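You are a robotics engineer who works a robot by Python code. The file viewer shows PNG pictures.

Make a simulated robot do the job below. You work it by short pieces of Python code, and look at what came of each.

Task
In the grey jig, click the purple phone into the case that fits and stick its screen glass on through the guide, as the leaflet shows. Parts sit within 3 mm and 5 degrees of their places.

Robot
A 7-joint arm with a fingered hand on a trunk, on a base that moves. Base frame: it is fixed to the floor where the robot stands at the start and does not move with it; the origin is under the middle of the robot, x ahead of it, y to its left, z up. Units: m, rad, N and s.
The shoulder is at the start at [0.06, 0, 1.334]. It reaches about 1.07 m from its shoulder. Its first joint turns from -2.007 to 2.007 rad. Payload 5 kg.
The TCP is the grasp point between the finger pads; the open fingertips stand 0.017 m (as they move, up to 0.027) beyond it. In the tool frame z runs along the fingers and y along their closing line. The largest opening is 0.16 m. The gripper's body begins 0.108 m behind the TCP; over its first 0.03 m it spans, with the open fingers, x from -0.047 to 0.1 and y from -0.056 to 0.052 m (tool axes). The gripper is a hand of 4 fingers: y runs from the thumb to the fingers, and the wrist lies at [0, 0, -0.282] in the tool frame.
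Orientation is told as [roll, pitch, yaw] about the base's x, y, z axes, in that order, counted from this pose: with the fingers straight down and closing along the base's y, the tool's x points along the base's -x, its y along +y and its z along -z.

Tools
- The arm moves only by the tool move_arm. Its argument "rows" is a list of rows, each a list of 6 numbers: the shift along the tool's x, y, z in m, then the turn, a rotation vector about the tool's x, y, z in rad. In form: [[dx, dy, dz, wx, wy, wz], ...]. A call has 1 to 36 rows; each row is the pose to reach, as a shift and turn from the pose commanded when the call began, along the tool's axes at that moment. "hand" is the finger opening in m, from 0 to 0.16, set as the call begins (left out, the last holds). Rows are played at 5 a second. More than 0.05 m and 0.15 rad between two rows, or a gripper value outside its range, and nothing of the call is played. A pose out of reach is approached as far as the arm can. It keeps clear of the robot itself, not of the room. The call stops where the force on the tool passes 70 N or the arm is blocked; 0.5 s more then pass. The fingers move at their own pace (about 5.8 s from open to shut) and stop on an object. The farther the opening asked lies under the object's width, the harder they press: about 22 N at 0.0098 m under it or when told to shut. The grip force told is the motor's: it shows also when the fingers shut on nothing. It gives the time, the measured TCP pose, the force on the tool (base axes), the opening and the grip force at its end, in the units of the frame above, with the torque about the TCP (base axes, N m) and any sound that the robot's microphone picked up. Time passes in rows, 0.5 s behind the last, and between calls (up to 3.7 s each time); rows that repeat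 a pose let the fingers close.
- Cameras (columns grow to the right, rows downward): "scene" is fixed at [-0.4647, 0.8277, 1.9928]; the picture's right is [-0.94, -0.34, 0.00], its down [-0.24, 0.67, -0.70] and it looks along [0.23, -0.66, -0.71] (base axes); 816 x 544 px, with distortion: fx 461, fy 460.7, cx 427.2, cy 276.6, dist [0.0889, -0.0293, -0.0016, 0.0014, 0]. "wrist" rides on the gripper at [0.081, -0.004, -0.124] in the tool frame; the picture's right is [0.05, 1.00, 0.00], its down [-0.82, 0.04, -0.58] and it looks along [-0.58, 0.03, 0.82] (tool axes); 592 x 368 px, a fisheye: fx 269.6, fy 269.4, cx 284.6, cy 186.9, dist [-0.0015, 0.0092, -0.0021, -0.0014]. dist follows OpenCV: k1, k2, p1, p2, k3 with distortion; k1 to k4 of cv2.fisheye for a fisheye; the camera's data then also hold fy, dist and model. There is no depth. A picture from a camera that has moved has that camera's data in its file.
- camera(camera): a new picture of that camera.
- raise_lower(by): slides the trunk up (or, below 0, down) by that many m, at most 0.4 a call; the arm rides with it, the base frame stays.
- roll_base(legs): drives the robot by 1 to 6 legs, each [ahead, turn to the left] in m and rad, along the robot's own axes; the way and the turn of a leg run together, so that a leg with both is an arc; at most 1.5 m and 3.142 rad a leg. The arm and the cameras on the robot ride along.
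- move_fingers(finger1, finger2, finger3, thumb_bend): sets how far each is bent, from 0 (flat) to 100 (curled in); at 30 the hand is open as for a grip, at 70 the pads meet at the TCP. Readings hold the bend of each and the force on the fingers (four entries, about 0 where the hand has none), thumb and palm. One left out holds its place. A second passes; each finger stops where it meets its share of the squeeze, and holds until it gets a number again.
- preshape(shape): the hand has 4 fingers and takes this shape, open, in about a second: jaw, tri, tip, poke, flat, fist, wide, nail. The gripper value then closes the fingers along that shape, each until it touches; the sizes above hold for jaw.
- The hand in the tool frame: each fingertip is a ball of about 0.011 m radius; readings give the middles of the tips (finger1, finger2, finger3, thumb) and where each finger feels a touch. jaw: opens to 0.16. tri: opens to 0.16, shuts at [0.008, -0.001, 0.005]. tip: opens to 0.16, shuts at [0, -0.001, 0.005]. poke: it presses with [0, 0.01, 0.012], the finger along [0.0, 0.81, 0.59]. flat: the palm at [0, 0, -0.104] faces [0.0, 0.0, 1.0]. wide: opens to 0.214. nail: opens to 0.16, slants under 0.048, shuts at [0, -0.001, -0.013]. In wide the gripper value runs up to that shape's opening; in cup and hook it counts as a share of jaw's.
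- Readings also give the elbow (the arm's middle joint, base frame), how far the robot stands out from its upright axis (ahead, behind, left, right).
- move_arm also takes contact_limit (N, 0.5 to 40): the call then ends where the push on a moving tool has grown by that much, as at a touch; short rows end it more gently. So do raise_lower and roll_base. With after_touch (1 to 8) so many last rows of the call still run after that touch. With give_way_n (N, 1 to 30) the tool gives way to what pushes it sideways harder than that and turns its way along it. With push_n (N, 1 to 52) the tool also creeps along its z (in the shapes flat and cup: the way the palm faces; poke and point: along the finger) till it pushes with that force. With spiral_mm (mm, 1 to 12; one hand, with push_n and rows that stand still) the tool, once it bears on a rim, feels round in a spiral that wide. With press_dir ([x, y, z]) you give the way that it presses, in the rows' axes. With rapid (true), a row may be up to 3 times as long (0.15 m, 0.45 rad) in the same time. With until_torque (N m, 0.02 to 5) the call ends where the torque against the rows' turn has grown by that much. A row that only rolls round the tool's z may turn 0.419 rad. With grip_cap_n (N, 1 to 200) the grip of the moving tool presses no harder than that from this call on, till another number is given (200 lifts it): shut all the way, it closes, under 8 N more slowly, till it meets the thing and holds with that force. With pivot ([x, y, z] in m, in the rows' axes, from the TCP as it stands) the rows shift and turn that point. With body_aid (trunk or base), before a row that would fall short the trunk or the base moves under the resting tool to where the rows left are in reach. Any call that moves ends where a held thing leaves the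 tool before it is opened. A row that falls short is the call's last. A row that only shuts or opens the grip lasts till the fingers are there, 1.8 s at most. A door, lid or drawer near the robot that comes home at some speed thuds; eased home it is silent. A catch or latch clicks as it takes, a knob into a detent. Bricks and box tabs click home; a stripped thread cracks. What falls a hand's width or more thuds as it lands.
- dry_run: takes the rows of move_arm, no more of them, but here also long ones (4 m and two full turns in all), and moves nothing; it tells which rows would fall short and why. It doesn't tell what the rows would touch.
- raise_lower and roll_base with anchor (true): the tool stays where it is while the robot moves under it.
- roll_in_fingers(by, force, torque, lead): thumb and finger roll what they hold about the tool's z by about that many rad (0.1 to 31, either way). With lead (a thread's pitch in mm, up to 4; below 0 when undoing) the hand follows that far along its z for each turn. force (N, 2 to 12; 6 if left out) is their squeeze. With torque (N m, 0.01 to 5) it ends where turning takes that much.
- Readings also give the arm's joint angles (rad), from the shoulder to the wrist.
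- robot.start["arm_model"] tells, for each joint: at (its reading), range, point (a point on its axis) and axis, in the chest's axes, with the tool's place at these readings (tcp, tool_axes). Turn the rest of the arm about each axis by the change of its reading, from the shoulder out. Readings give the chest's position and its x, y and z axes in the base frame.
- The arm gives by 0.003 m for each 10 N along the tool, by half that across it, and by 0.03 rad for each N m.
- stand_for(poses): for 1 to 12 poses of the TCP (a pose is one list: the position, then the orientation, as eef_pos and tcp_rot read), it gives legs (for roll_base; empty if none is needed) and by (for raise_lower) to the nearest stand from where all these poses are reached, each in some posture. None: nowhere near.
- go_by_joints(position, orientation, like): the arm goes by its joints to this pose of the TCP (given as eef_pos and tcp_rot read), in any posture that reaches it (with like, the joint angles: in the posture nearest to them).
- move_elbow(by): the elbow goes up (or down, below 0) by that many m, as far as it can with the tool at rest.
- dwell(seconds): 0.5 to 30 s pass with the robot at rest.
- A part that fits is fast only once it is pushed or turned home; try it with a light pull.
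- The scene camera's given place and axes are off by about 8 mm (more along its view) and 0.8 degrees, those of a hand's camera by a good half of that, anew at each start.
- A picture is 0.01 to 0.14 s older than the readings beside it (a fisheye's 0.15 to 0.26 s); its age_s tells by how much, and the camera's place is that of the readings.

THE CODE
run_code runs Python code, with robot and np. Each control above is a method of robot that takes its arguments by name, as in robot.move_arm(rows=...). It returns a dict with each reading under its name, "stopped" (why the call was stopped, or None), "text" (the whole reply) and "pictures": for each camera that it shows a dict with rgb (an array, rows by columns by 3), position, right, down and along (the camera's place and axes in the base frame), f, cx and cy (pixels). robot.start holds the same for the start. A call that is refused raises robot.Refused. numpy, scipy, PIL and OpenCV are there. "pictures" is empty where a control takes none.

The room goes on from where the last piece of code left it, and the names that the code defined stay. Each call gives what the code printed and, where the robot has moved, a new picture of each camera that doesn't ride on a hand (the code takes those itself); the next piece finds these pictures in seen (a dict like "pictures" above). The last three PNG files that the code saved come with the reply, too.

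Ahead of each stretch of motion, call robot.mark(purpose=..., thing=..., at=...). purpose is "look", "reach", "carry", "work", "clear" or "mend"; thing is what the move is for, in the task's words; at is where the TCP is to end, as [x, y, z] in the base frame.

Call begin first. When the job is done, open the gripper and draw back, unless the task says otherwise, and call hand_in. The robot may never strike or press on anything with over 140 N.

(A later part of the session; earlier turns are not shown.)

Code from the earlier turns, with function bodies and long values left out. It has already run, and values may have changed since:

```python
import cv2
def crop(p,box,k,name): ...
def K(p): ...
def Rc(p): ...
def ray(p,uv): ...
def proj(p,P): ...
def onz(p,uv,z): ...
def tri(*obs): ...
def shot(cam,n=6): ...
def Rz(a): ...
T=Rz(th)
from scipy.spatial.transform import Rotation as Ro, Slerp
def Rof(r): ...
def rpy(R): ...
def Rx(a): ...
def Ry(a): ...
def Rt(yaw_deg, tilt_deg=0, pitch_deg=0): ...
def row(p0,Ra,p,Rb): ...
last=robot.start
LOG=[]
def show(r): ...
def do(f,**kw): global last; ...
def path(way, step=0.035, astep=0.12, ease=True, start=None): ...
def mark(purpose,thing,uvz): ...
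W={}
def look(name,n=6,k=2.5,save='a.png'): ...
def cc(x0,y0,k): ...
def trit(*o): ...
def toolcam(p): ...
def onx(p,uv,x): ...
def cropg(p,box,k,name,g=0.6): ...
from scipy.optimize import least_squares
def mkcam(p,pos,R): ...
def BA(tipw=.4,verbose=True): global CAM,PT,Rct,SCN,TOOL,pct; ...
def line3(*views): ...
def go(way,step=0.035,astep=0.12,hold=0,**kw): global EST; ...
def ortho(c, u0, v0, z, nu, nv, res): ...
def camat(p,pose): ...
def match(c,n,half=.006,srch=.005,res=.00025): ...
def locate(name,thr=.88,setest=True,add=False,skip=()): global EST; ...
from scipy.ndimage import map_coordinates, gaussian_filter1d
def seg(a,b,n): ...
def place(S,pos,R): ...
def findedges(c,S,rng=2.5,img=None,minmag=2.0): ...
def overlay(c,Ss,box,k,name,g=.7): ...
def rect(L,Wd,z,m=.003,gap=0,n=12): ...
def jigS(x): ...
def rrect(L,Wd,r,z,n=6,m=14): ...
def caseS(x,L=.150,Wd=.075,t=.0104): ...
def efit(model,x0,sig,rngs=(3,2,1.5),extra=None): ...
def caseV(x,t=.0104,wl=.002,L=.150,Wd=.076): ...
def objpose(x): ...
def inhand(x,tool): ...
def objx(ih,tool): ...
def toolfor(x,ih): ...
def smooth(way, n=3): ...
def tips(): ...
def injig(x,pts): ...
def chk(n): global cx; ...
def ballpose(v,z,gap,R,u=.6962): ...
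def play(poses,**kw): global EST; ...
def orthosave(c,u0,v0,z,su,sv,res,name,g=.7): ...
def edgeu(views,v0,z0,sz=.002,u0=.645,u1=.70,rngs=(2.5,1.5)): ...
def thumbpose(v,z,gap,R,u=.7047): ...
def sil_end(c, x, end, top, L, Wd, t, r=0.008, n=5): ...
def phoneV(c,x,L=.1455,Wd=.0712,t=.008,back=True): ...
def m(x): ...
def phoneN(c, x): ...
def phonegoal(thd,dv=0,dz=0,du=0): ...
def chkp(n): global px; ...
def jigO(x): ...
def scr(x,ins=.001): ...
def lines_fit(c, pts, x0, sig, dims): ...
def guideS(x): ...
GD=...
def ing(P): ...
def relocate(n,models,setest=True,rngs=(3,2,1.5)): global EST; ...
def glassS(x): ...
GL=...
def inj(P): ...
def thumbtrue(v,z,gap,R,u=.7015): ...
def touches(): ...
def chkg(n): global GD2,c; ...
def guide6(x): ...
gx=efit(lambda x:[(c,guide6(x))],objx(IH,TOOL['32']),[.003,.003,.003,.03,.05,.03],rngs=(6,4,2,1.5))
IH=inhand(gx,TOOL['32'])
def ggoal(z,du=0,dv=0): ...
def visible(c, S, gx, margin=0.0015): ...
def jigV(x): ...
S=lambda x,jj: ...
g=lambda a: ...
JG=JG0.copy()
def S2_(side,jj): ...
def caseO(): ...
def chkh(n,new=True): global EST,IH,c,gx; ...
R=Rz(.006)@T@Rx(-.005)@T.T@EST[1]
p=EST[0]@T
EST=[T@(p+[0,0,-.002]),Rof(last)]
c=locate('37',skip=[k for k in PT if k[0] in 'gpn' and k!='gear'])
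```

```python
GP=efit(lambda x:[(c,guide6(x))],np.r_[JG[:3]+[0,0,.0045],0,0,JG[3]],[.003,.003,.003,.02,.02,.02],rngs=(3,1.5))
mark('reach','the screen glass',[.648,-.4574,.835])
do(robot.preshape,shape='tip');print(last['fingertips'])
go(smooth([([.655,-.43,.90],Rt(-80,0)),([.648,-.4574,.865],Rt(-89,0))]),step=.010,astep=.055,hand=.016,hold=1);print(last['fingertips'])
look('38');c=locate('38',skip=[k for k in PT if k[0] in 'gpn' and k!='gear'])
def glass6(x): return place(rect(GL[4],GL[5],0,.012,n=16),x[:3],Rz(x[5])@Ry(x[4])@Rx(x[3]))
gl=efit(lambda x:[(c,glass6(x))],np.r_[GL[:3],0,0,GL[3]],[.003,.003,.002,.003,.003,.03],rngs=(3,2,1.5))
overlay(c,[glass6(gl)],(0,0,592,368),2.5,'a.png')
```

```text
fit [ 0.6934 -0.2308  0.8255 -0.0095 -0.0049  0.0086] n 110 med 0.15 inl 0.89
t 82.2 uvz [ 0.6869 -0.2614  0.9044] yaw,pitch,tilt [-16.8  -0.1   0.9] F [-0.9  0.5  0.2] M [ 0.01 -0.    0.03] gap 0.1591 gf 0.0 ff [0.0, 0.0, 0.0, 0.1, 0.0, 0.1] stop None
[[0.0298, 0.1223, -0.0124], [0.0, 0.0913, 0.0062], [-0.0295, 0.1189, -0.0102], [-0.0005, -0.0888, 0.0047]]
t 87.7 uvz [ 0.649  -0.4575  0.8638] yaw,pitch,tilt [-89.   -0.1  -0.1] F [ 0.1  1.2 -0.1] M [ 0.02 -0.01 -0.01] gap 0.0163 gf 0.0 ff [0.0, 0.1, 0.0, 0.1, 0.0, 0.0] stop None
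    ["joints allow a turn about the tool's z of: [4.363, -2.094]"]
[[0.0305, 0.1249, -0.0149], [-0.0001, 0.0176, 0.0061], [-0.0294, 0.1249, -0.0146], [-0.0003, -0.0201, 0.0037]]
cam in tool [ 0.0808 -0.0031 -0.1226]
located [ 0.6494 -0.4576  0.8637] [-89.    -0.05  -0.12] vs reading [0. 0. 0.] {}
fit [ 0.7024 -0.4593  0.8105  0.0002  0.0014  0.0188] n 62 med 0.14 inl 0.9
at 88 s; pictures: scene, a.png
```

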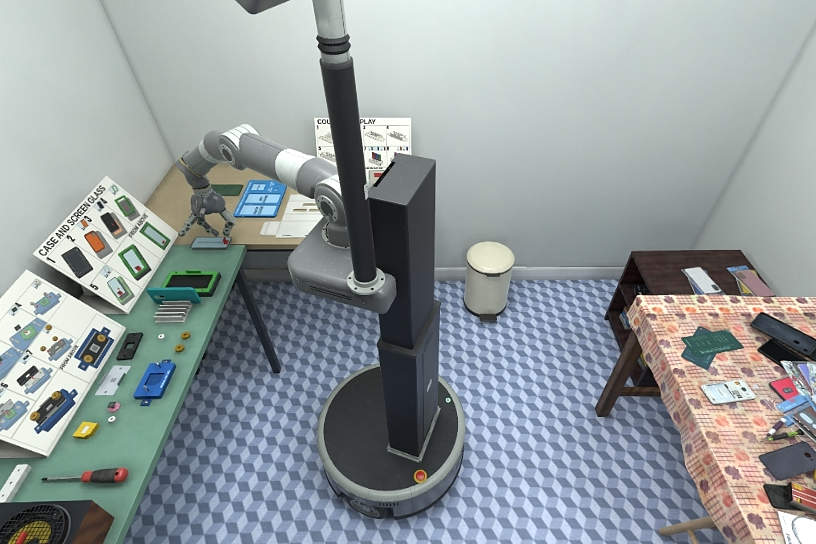

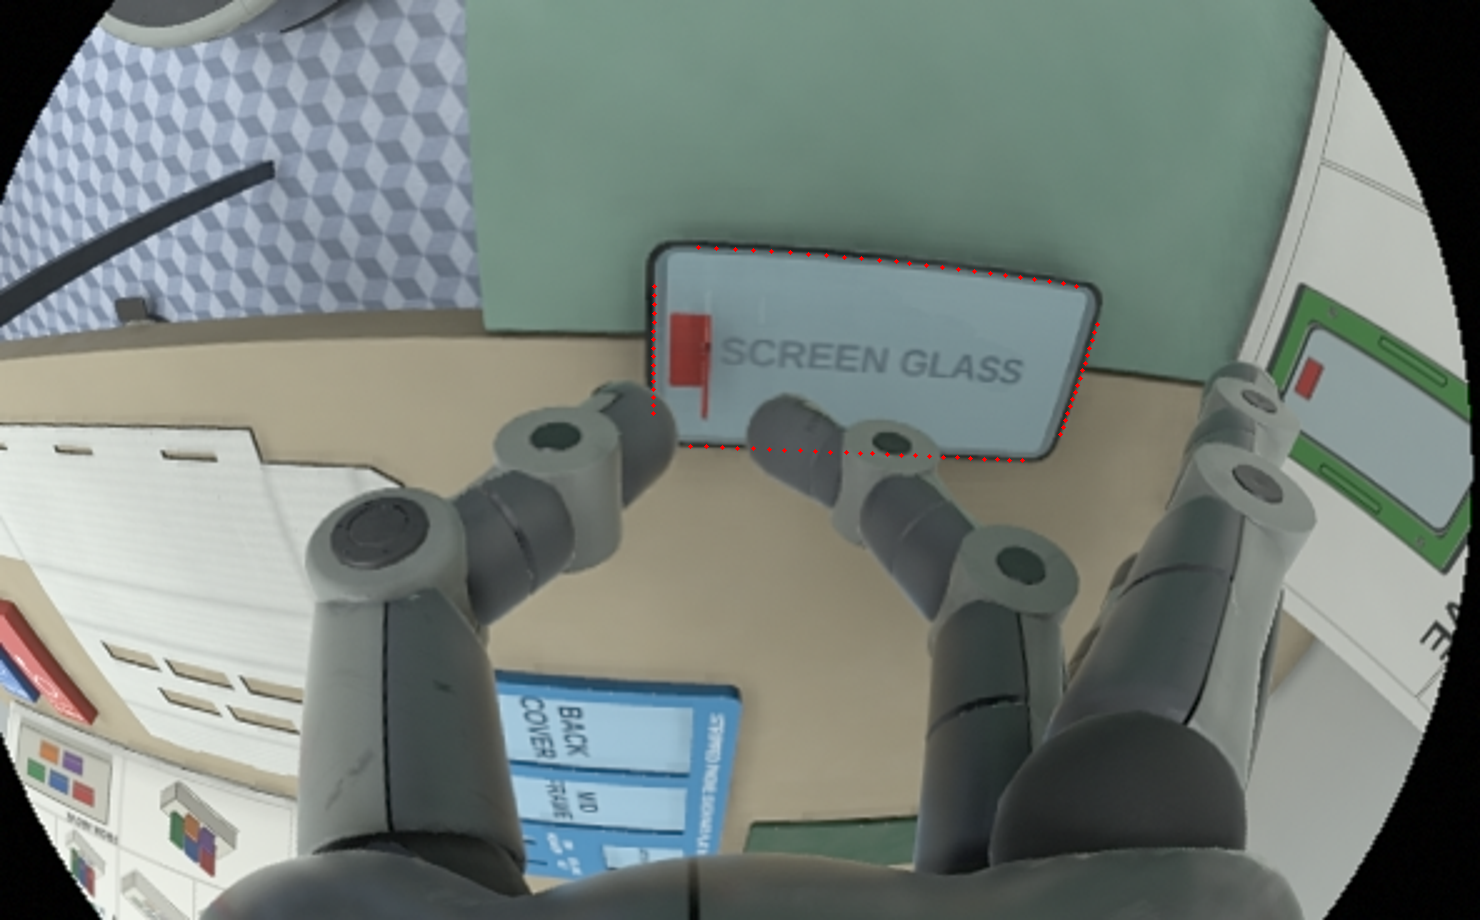

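```python
cropg(W['38'],(245,85,455,200),7,'a.png',.8)
def findpol(c,S,centre,sign,rng,minmag=3):
    # sign=+1: brighter outwards
    uv=proj(c,S[:,:3]); t=proj(c,S[:,:3]+S[:,3:]*1e-4)-uv; t/=np.linalg.norm(t,axis=1)[:,None]; n=np.c_[-t[:,1],t[:,0]]
    n*=np.sign(((uv-proj(c,centre))*n).sum(1))[:,None]
    s_=np.arange(-rng-1,rng+1.01,.125); im=c['f32'].mean(2); prof=0
    for o in(-1,0,1):
        q=uv[:,None]+n[:,None]*s_[None,:,None]+t[:,None]*o; prof=prof+map_coordinates(im,[q[...,1],q[...,0]],order=1,mode='nearest')/3
    g=(sign*gaussian_filter1d(prof,4,axis=1,order=1)*8)[:,8:-8]; j=g.argmax(1)
    return uv+n*s_[8+j][:,None],n,(j>0)&(j<g.shape[1]-1)&(g.max(1)>minmag)
def pfit(model,x0,sig,rngs=(4,2,1.5),mask=None):
    x0=np.array(x0,float);sig=np.array(sig,float);x=x0.copy()
    for rg in rngs:
        E=[findpol(c,S,S[:,:3].mean(0),sg,rg) for c,S,sg in model(x)]
        if mask is not None: E=[(e,n,ok&mask(e)) for e,n,ok in E]
        raw=lambda x:np.concatenate([(((proj(c,S[:,:3])-e)*n).sum(1))[ok] for (c,S,sg),(e,n,ok) in zip(model(x),E)])
        def f(x):
            e=raw(x)/.5; k=max(1,rg/2); return np.r_[(x-x0)/sig,np.sign(e)*k*np.sqrt(np.log1p((e/k)**2))]
        x=least_squares(f,x,x_scale=sig).x
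    res=raw(x);print('pfit',x.round(4),'n',len(res),'med',np.median(abs(res)).round(2),'inl',(abs(res)<.6).mean().round(2));return x
def glassR(x,L,Wd): return place(rect(L,Wd,0,.011,n=16),x[:3],Rz(x[5])@Ry(x[4])@Rx(x[3]))
gl=pfit(lambda x:[(c,glassR(x,x[6],x[7]),1),(c,glassR(x,x[6]-2*x[8],x[7]-2*x[8]),-1)],np.r_[.701,-.457,.8145,0,0,.02,.1416,.0672,.0023],[.003,.003,.002,.003,.003,.03,.0003,.001,.001])
overlay(c,[glassR(gl,gl[6],gl[7]),glassR(gl,gl[6]-2*gl[8],gl[7]-2*gl[8])],(245,85,455,200),7,'b.png')
print(tips())
```

```text
pfit [ 0.7003 -0.4574  0.8131 -0.0009 -0.0002  0.018   0.1415  0.0683  0.0022] n 132 med 0.15 inl 0.96
[[ 0.7737 -0.4249  0.8786]
 [ 0.667  -0.4574  0.8576]
 [ 0.7748 -0.4847  0.8785]
 [ 0.6293 -0.4582  0.86  ]]
at 88 s; pictures: a.png, b.png
```

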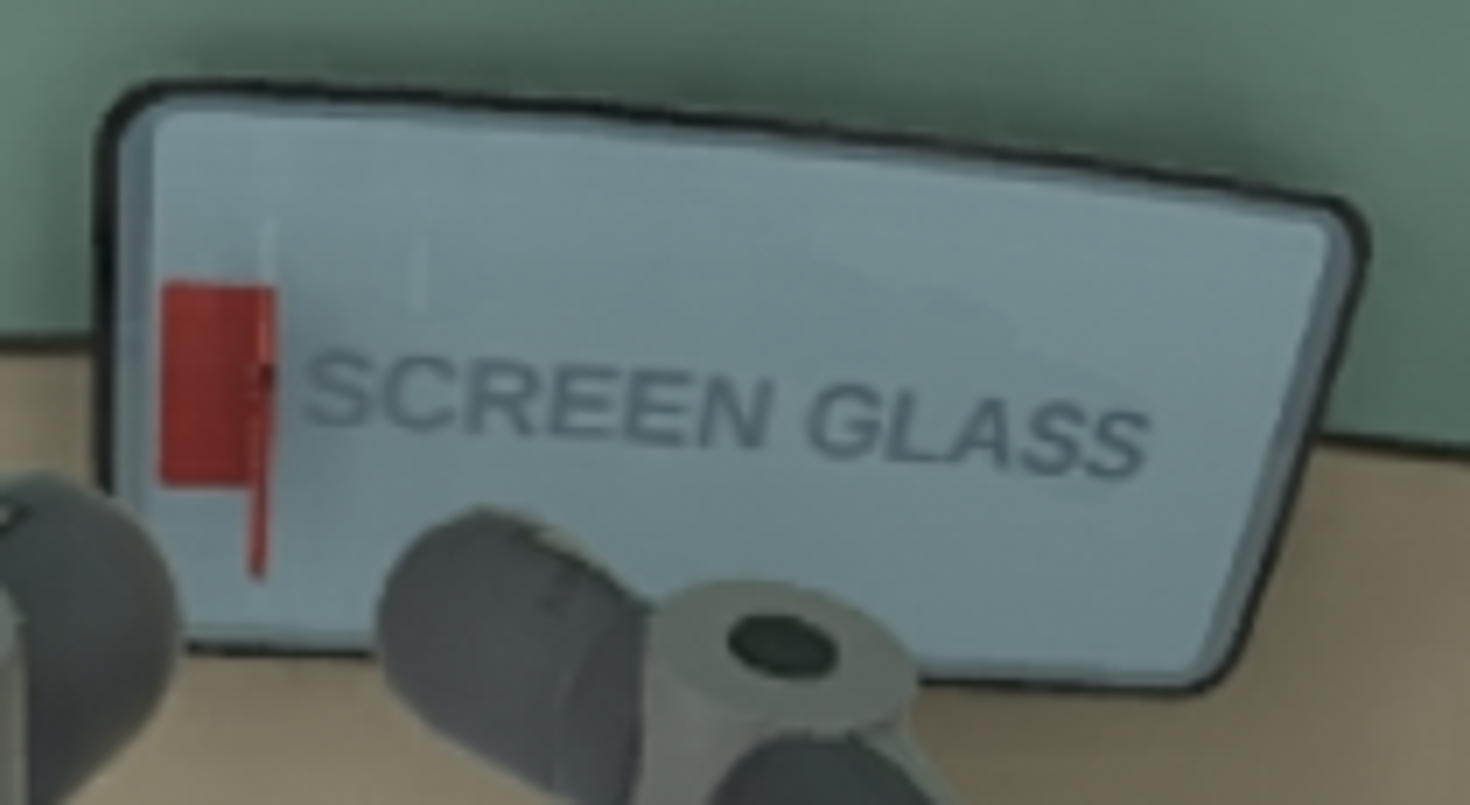

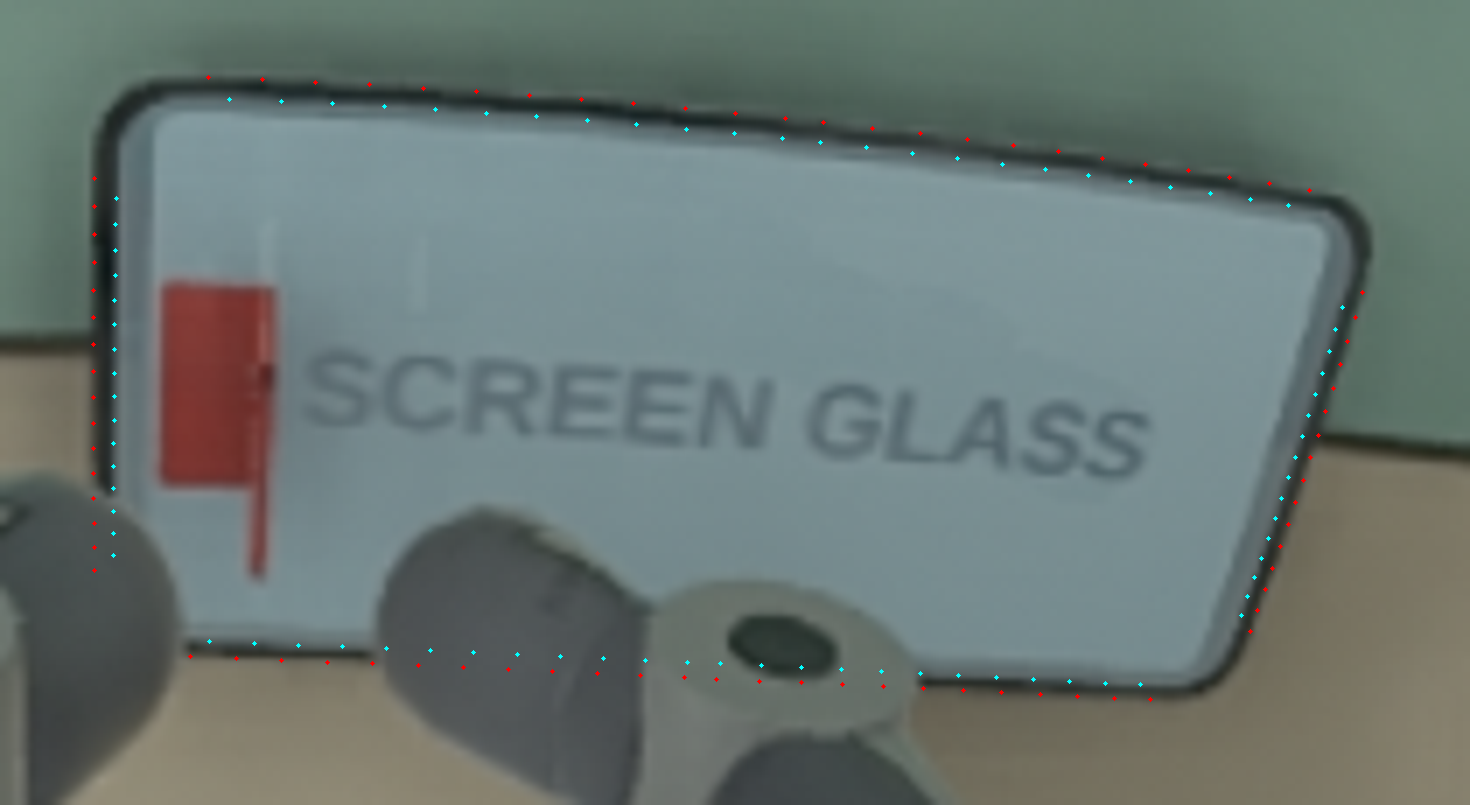

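```python
Q=cc(245,85,7)
tb=onz(c,[Q(268,288),Q(162,283),Q(160,487)],gl[2])@T;print(tb)
d=ray(c,[Q(258,580),Q(263,365)])@T;o=c['position']@T
print([o+d[i]*(vv-o[1])/d[i,1] for i,vv in enumerate((tb[2,1],tb[1,1]))])
GLD=gl[6:].copy()
tu,tv=tb[0,0]+.0002,(tb[1,1]+tb[2,1])/2
R=Rt(-89,0,-1.5)
mark('reach','the screen glass',[tu+.0006,tv,gl[2]+.0185])
go([([tu+.0006,tv,.850],R),([tu+.0006,tv,gl[2]+.023],R)],step=.005,contact_limit=2.5,hand=.012)
if last['stopped'] is None: go([([tu+.0006,tv,gl[2]+.0182],R)],step=.0012,contact_limit=2)
look('39');c=locate('39',skip=list(PT))
def fitglass(c,x0,sig,rngs=(4,2,1.5),outer=True):
    return pfit(lambda x:([(c,glassR(x,GLD[0],GLD[1]),1)] if outer else [])+[(c,glassR(x,GLD[0]-2*GLD[2],GLD[1]-2*GLD[2]),-1)],x0,sig,rngs)
gl2=fitglass(c,gl[:6],[.003,.003,.002,.003,.003,.02])
print(tips(),touches())
```

```text
[[ 0.6472 -0.4466  0.8131]
 [ 0.6363 -0.4467  0.8131]
 [ 0.637  -0.4707  0.8131]]
[array([ 0.6478, -0.4707,  0.8313]), array([ 0.6469, -0.4467,  0.8317])]
t 89.6 uvz [ 0.6469 -0.4586  0.8373] yaw,pitch,tilt [-89.2  -1.3   0.3] F [-1.   0.8  0.5] M [ 0.02  0.   -0.01] gap 0.0112 gf 0.1 ff [0.0, 0.0, 0.0, 0.0, 0.0, 0.1] stop None
    ["joints allow a turn about the tool's z of: [4.363, -2.094]"]
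t 91.2 uvz [ 0.6484 -0.458   0.8319] yaw,pitch,tilt [-89.2  -1.3   0.3] F [-0.1  0.  -0.1] M [0.03 0.02 0.  ] gap 0.0112 gf 0.2 ff [0.0, 0.0, 0.0, 0.1, 0.0, 0.1] stop None
    ["joints allow a turn about the tool's z of: [4.363, -2.094]"]
cam in tool [ 0.0809 -0.0048 -0.1231]
located [ 0.648 -0.458  0.832] [-89.26  -1.33   0.37] vs reading [0. 0. 0.] {}
pfit [ 0.6987 -0.4571  0.814  -0.0009 -0.0003  0.02  ] n 126 med 0.13 inl 0.9
[[ 0.7721 -0.426   0.85  ]
 [ 0.6644 -0.4576  0.8264]
 [ 0.7729 -0.4859  0.8494]
 [ 0.629  -0.4581  0.8278]] []
at 91 s; pictures: scene, a.png
```

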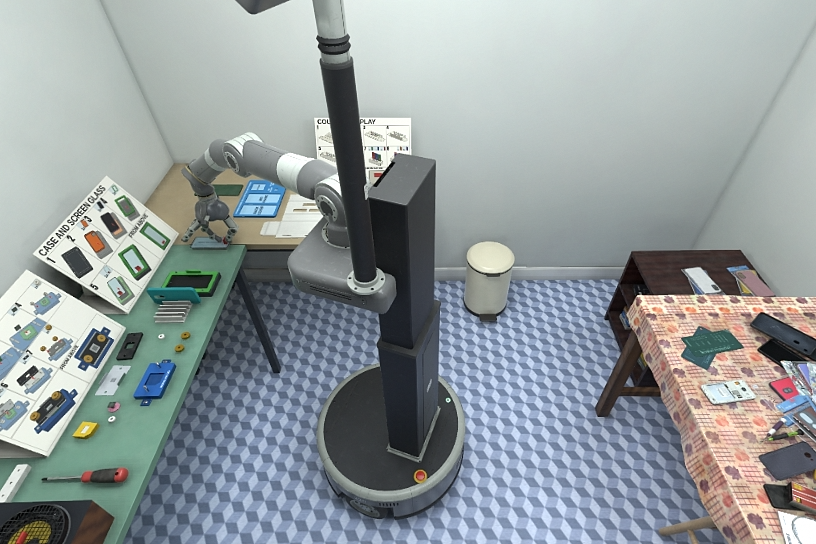

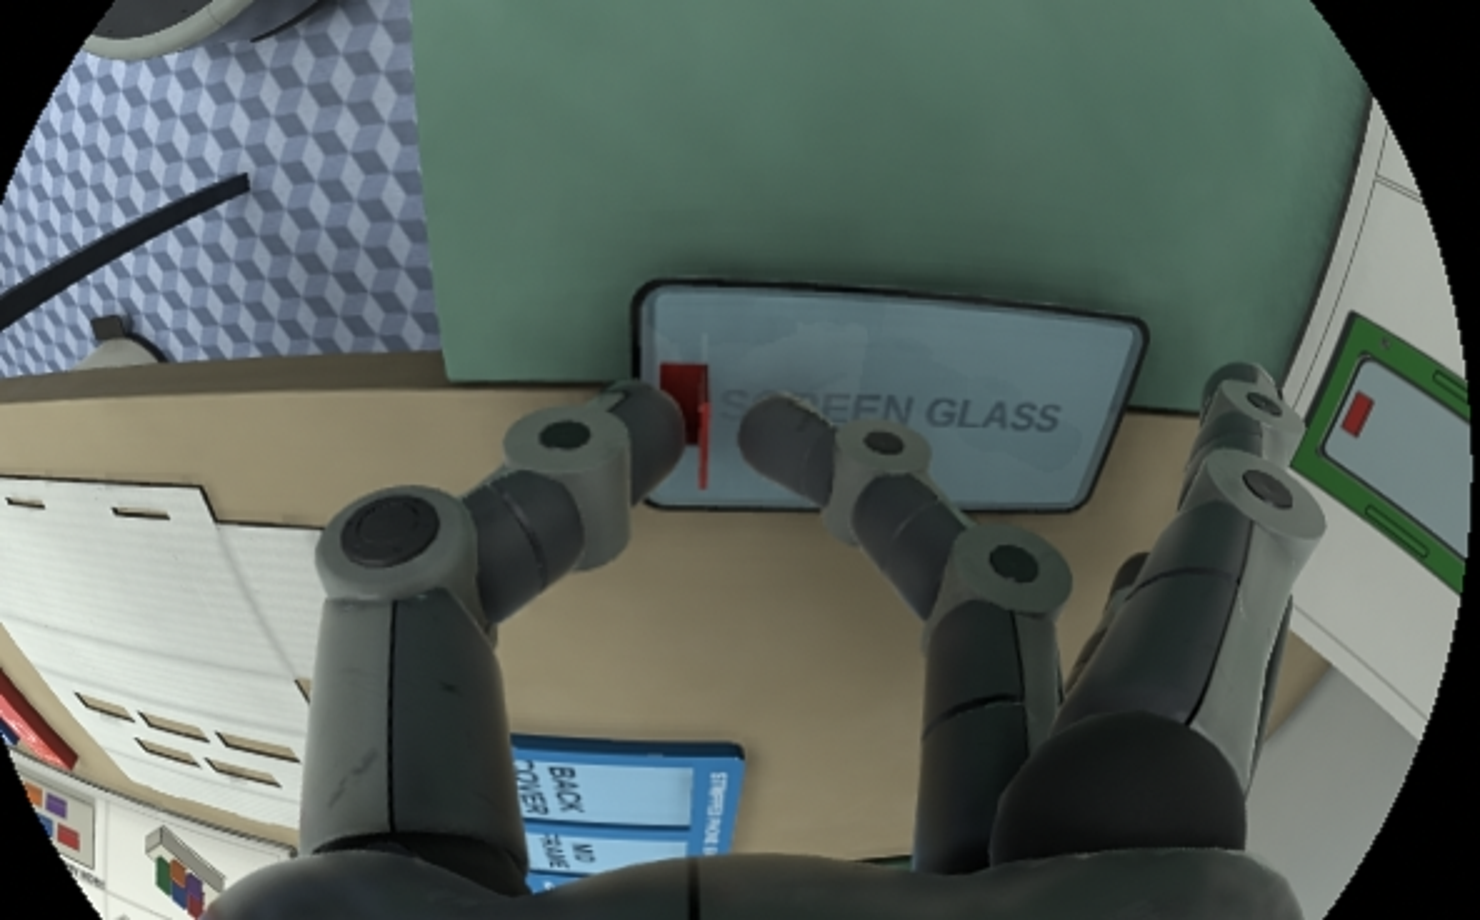

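```python
p=EST[0]@T;R=EST[1]
play([(p+[-.001,0,0],R)]+[(p+[-.0018,0,0],R)]*4,hand=0.0,grip_cap_n=8);print(last['fingertips'])
look('40');c=locate('40',skip=list(PT))
gl2=fitglass(c,gl2,[.003,.003,.002,.01,.01,.02])
print(tips(),touches())
```

```text
t 92.7 uvz [ 0.6464 -0.4597  0.8314] yaw,pitch,tilt [-89.2  -1.3   0.3] F [-0.1 -0.8 -0.5] M [ 0.02  0.02 -0.01] gap 0.0006 gf 7.9 ff [0.1, 6.3, 0.0, 0.0, 6.7, 0.1] stop None
    ['mean force: [-0.03, -0.17, 0.28]', 'touch: [-, [-0.0009, 0.001, 0.006], -, [0.0001, -0.0027, 0.0059]]', "joints allow a turn about the tool's z of: [4.363, -2.094]"]
[[0.0301, 0.109, -0.0032], [-0.0001, 0.0077, 0.0049], [-0.03, 0.108, -0.0027], [0.0002, -0.0123, 0.0038]]
cam in tool [ 0.0829 -0.004  -0.1226]
located [ 0.6465 -0.4587  0.8313] [-89.28  -1.39   0.34] vs reading [0. 0. 0.] {}
pfit [ 0.6984 -0.4579  0.8147  0.0002  0.0094  0.0159] n 125 med 0.14 inl 0.91
[[ 0.755  -0.4272  0.8373]
 [ 0.6543 -0.4586  0.8266]
 [ 0.7548 -0.4873  0.8365]
 [ 0.6343 -0.4586  0.8272]] [None, array([ 0.6477, -0.4595,  0.8253]), None, array([ 0.6439, -0.4586,  0.8253])]
at 93 s; pictures: scene, a.png
```

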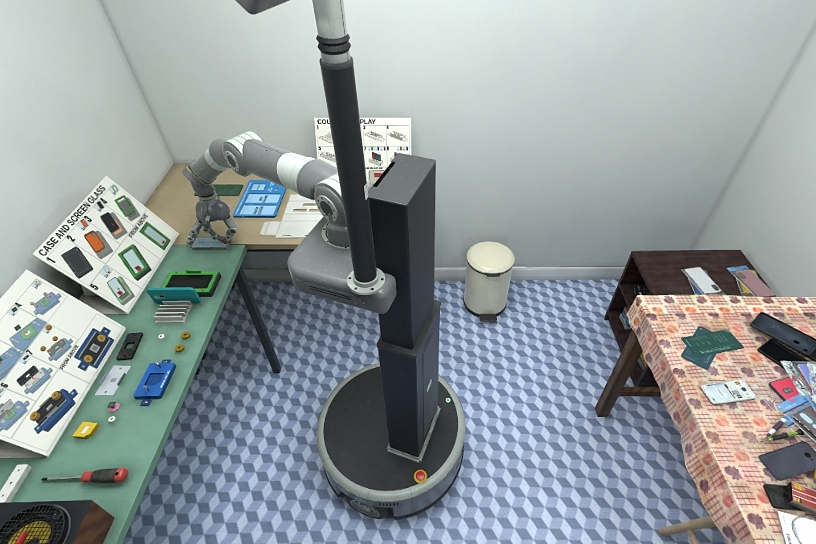

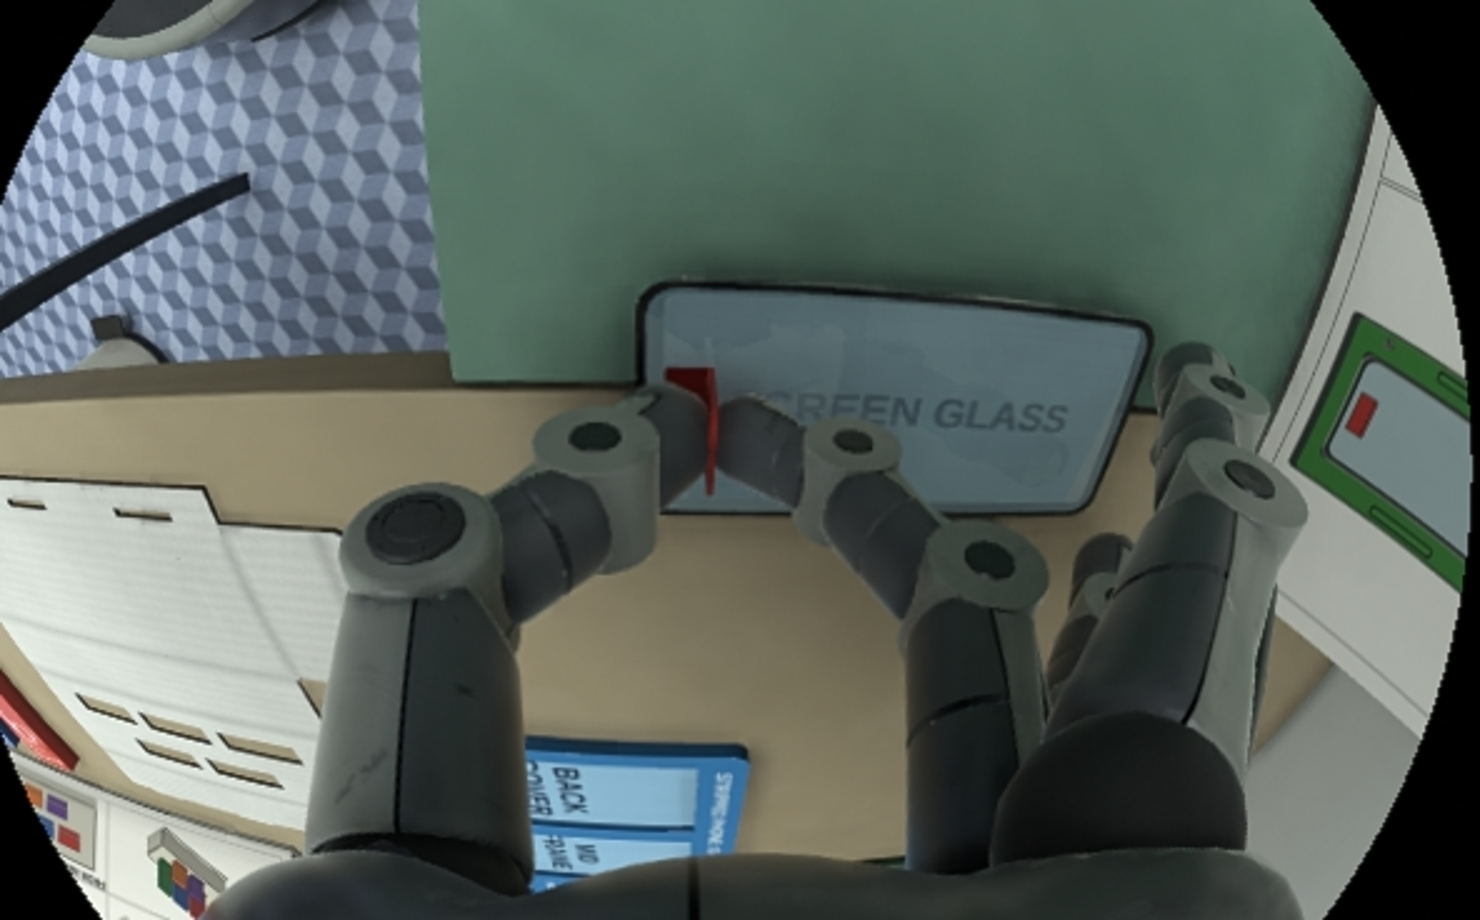

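```python
IH=inhand(gl2,TOOL['40']);print(IH)
p=EST[0]@T
mark('carry','the screen glass',[.6445,-.2312,.8375])
go([(p+[0,0,.008],EST[1]),(p+[0,.004,.045],Rt(-89.2,0,-3))],step=.005,contact_limit=6,hold=1);print(last['fingertips'])
look('41');c=locate('41',skip=list(PT))
print(objx(IH,TOOL['41']))
```

```text
(array([-0.    ,  0.0515,  0.0178]), array([[ 0.0033,  1.    ,  0.0055],
       [ 0.9994, -0.0035,  0.0338],
       [ 0.0338,  0.0054, -0.9994]]))
t 95.2 uvz [ 0.6459 -0.4554  0.8778] yaw,pitch,tilt [-89.3  -2.9  -0.3] F [ 0.1 -0.7  0.2] M [ 0.04  0.02 -0.01] gap 0.0007 gf 8.1 ff [0.1, 6.7, 0.0, 0.0, 8.4, 0.0] stop None
    ['touch: [-, [0.0001, 0.001, 0.0065], -, [0.0, -0.0049, 0.0062]]', "joints allow a turn about the tool's z of: [4.363, -2.269]"]
[[0.0297, 0.0944, 0.0056], [-0.0001, 0.0077, 0.0049], [-0.0301, 0.0947, 0.0044], [0.0002, -0.0123, 0.0038]]
cam in tool [ 0.0828 -0.0043 -0.1229]
located [ 0.6458 -0.4545  0.8778] [-89.33  -3.03  -0.25] vs reading [0. 0. 0.] {}
[ 0.6982 -0.454   0.8627 -0.0106 -0.0189  0.015 ]
at 95 s; pictures: scene, a.png
```

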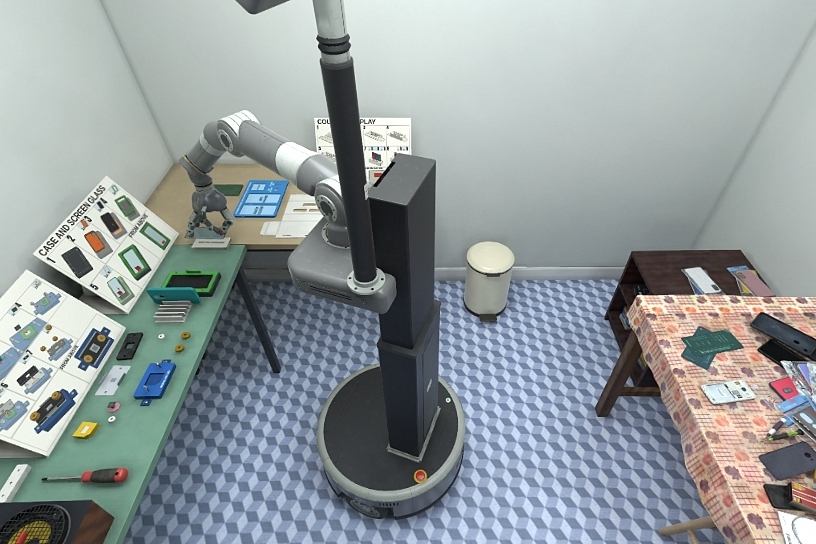

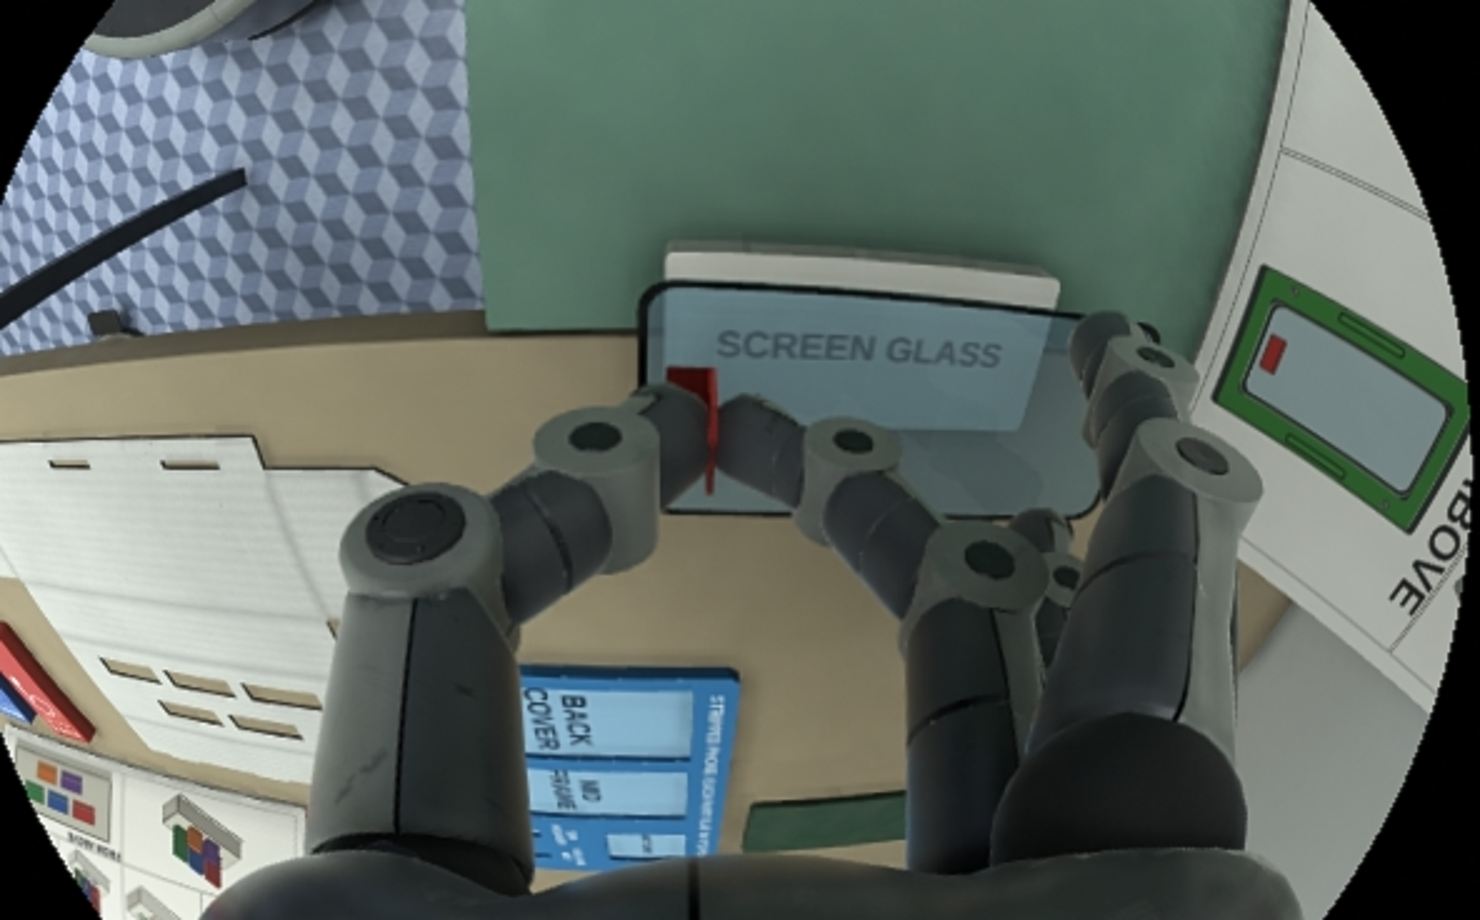

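```python
for r in LOG[-6:]: print(r['time_s'],r['bend'],r['fingertips'][0])
gl3=fitglass(c,objx(IH,TOOL['41']),[.001,.001,.001,.03,.03,.02],rngs=(3,2,1.5))
print(inhand(gl3,TOOL['41']))
overlay(c,[glassR(gl3,GLD[0],GLD[1]),glassR(gl3,GLD[0]-2*GLD[2],GLD[1]-2*GLD[2])],(240,95,480,225),6,'a.png')
```

```text
82.2 [4.0, 30.0, 6.0, 31.0] [0.0298, 0.1223, -0.0124]
87.7 [1.0, 66.0, 1.0, 65.0] [0.0305, 0.1249, -0.0149]
89.6 [1.0, 67.0, 1.0, 67.0] [0.0305, 0.1249, -0.0149]
91.2 [1.0, 67.0, 1.0, 67.0] [0.0305, 0.1249, -0.0149]
92.7 [16.0, 71.0, 16.0, 70.0] [0.0301, 0.109, -0.0032]
95.2 [27.0, 71.0, 28.0, 70.0] [0.0297, 0.0944, 0.0056]
pfit [ 0.6986 -0.4544  0.8625 -0.027  -0.0348  0.0145] n 88 med 0.15 inl 0.93
(array([-0.0004,  0.0519,  0.018 ]), array([[ 0.0027,  0.9998,  0.022 ],
       [ 0.9998, -0.003 ,  0.0179],
       [ 0.018 ,  0.0219, -0.9996]]))
at 95 s; pictures: a.png
```

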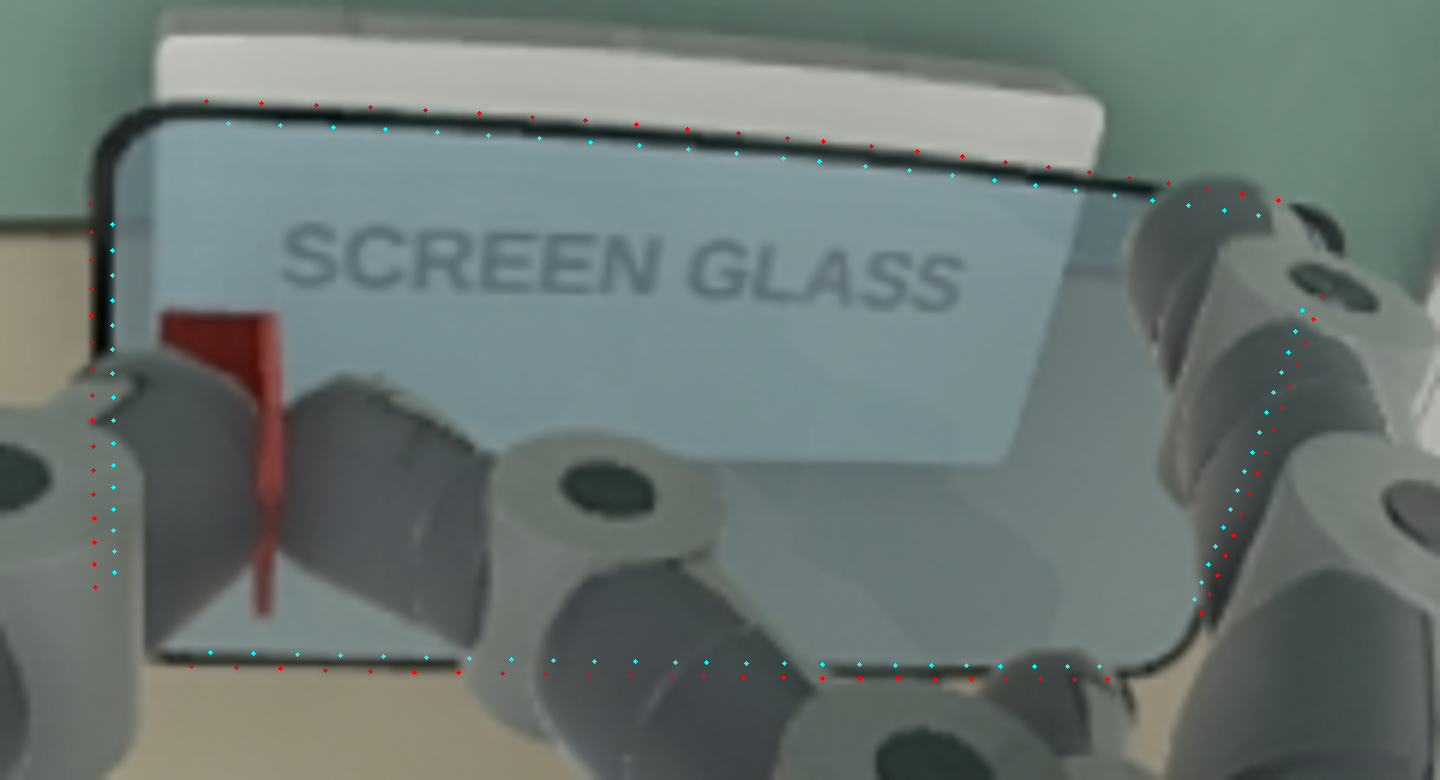

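```python
def glassRR(x,L,Wd,r): return place(rrect(L,Wd,r,0,n=7,m=16),x[:3],Rz(x[5])@Ry(x[4])@Rx(x[3]))
c38=CAM['38']
g38=pfit(lambda x:[(c38,glassRR(x,x[6],x[7],x[9]),1),(c38,glassRR(x,x[6]-2*x[8],x[7]-2*x[8],x[10]),-1)],np.r_[gl,.008,.006],[.003,.003,.002,.001,.001,.03,.0001,.001,.001,.002,.002],rngs=(2,1.5))
GLD=g38[6:]
MK=np.ones((368*5,592*5),np.uint8)
for poly in ([(590,400),(635,385),(660,378),(700,385),(722,365),(724,398),(750,388),(800,415),(850,412),(902,440),(905,485),(945,520),(1005,520),(1020,503),(1060,503),(1078,535),(1095,500),(1082,440),(1066,350),(1080,315),(1120,305),(1140,325),(1180,342),(1300,430),(1300,920),(300,920),(330,500)],):
    cv2.fillPoly(MK,[np.array(poly)*2],0)
hm=lambda e:MK[(e[:,1]*5+2).astype(int).clip(0,1839),(e[:,0]*5+2).astype(int).clip(0,2959)]>0
def gmodel(c,x): return [(c,glassRR(x,GLD[0],GLD[1],GLD[3]),1),(c,glassRR(x,GLD[0]-2*GLD[2],GLD[1]-2*GLD[2],GLD[4]),-1)]
gl3=pfit(lambda x:gmodel(c,x),gl3,[.001,.001,.001,.03,.03,.02],rngs=(2,1.5),mask=hm)
IH=inhand(gl3,TOOL['41']);print(IH)
def glgoal(z,du=0,dv=0): return toolfor([JG[0]+du,JG[1]+dv,z,0,0,JG[3]],IH)
print(glgoal(.8203)[0])
mark('carry','the screen glass',glgoal(.8203)[0])
go(smooth([glgoal(.862,0,-.04),glgoal(.852),glgoal(.833)]),step=.016,hold=1);print(last['bend'])
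look('42');c=locate('42',skip=list(PT))
```

```text
pfit [ 0.7002 -0.4574  0.8131 -0.001  -0.0003  0.0179  0.1415  0.0683  0.0022  0.0083  0.007 ] n 173 med 0.13 inl 0.98
pfit [ 0.6987 -0.454   0.8632 -0.0139 -0.043   0.0175] n 86 med 0.14 inl 0.99
(array([-0.0001,  0.052 ,  0.0174]), array([[ 0.0057,  0.9999,  0.0086],
       [ 0.9999, -0.0058,  0.0096],
       [ 0.0097,  0.0086, -0.9999]]))
[ 0.6443 -0.2305  0.8372]
t 99.2 uvz [ 0.6429 -0.2304  0.8494] yaw,pitch,tilt [-89.2  -0.6   0.7] F [-0.1 -0.1 -1.1] M [ 0.02  0.02 -0.02] gap 0.0006 gf 8.3 ff [0.0, 6.8, 0.0, 0.1, 7.7, 0.0] stop None
    ['touch: [-, [-0.0002, 0.0012, 0.0062], -, [0.0, -0.0036, 0.007]]', "joints allow a turn about the tool's z of: [4.363, -2.967]"]
[27.0, 71.0, 28.0, 70.0]
cam in tool [ 0.0818 -0.0036 -0.1233]
located [ 0.643  -0.2299  0.8496] [-89.18  -0.6    0.77] vs reading [0. 0. 0.] {}
at 99 s; pictures: scene, a.png
```

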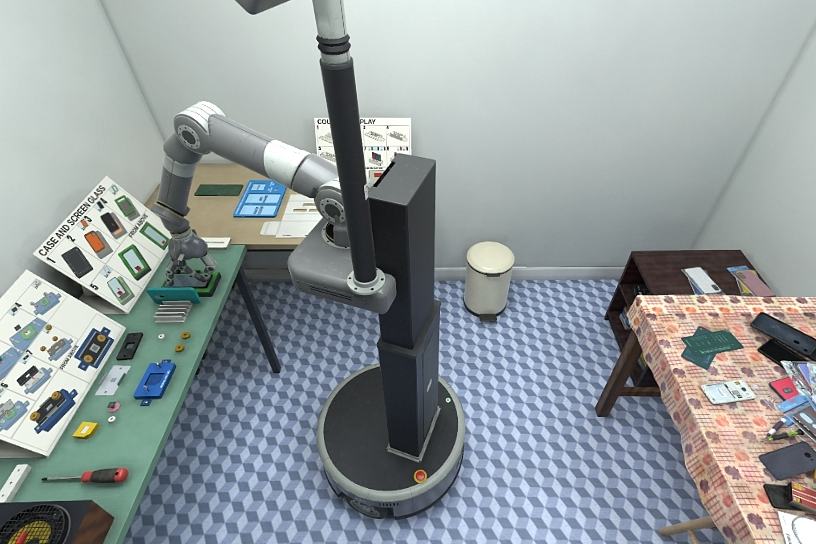

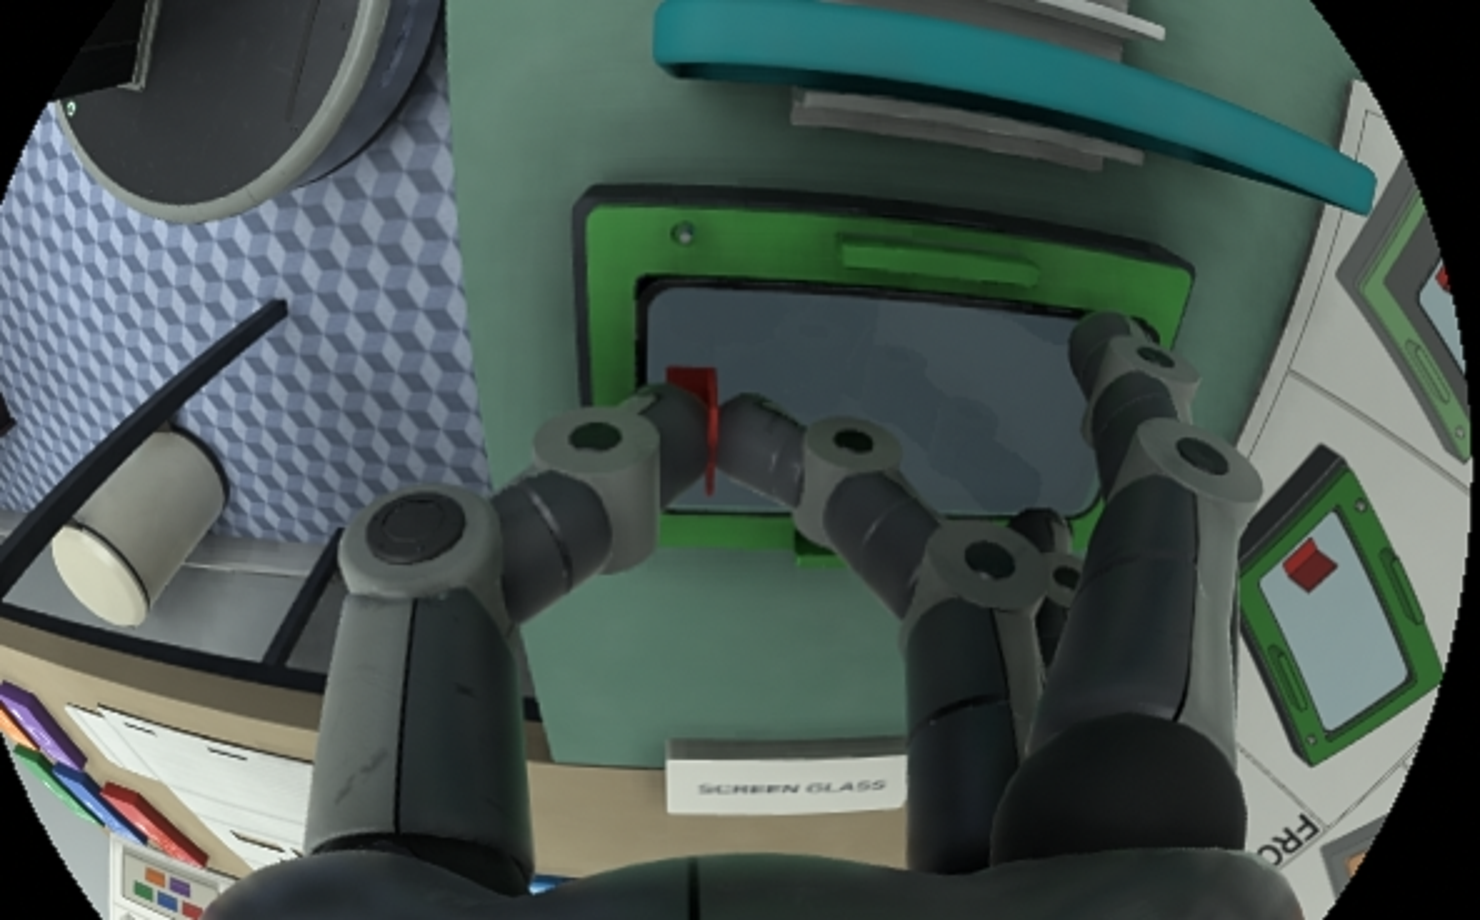

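```python
def greenish(c):
    q=dict(c);f=c['f32'];q['f32']=(f[...,1]*1.5-f[...,2]*1.5)[...,None];return q
def chkgl(n,new=True):
    global gl3,IH,GP,c
    if new: look(n,save=None)
    c=locate(n,skip=list(PT)); cg=greenish(c)
    gl3=pfit(lambda x:gmodel(c,x)[1:],objx(IH,TOOL[n]),[.0005,.0005,.0005,.01,.01,.01],rngs=(2,1.5),mask=hm)
    print('in hand',inhand(gl3,TOOL[n])[0]-IH[0],Ro.from_matrix(IH[1].T@inhand(gl3,TOOL[n])[1]).as_rotvec())
    def gm(x):
        R=Rz(x[5])@Ry(x[4])@Rx(x[3]); w=rect(GD[4],GD[5],0,.005,n=20); w=w[(w[:,0]<-.07)|(w[:,1]>.034)]
        return [(cg,place(rect(GD[6],GD[7],0,.005,n=30),x[:3],R),-1),(cg,place(w,x[:3],R),1)]
    GP=pfit(gm,np.r_[JG[:3]+[-.001,0,.0045],0,0,JG[3]],[.002,.002,.002,.003,.003,.01],rngs=(3,2,1.5),mask=hm)
    p,R=objpose(GP);pg,Rg=objpose(gl3)
    rel=R.T@(pg-p);rr=Ro.from_matrix(R.T@Rg).as_rotvec();print('glass in guide',rel,rr)
    overlay(c,[gmodel(c,gl3)[0][1],gm(GP)[0][1],gm(GP)[1][1]],(220,70,490,230),5.5,'a.png',.6)
    return rel,rr
rel,rr=chkgl('42',False)
```

```text
located [ 0.643  -0.2299  0.8496] [-89.18  -0.6    0.77] vs reading [0. 0. 0.] {}
pfit [ 0.6952 -0.229   0.8327  0.0009  0.0027  0.0178] n 44 med 0.12 inl 1.0
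in hand [0. 0. 0.] [-0.0036  0.0037 -0.0022]
pfit [ 0.6945 -0.2305  0.8255 -0.0013  0.0032  0.0188] n 101 med 0.23 inl 0.87
glass in guide [0.0007 0.0015 0.0072] [ 0.0023 -0.0005 -0.001 ]
at 99 s; pictures: a.png
```

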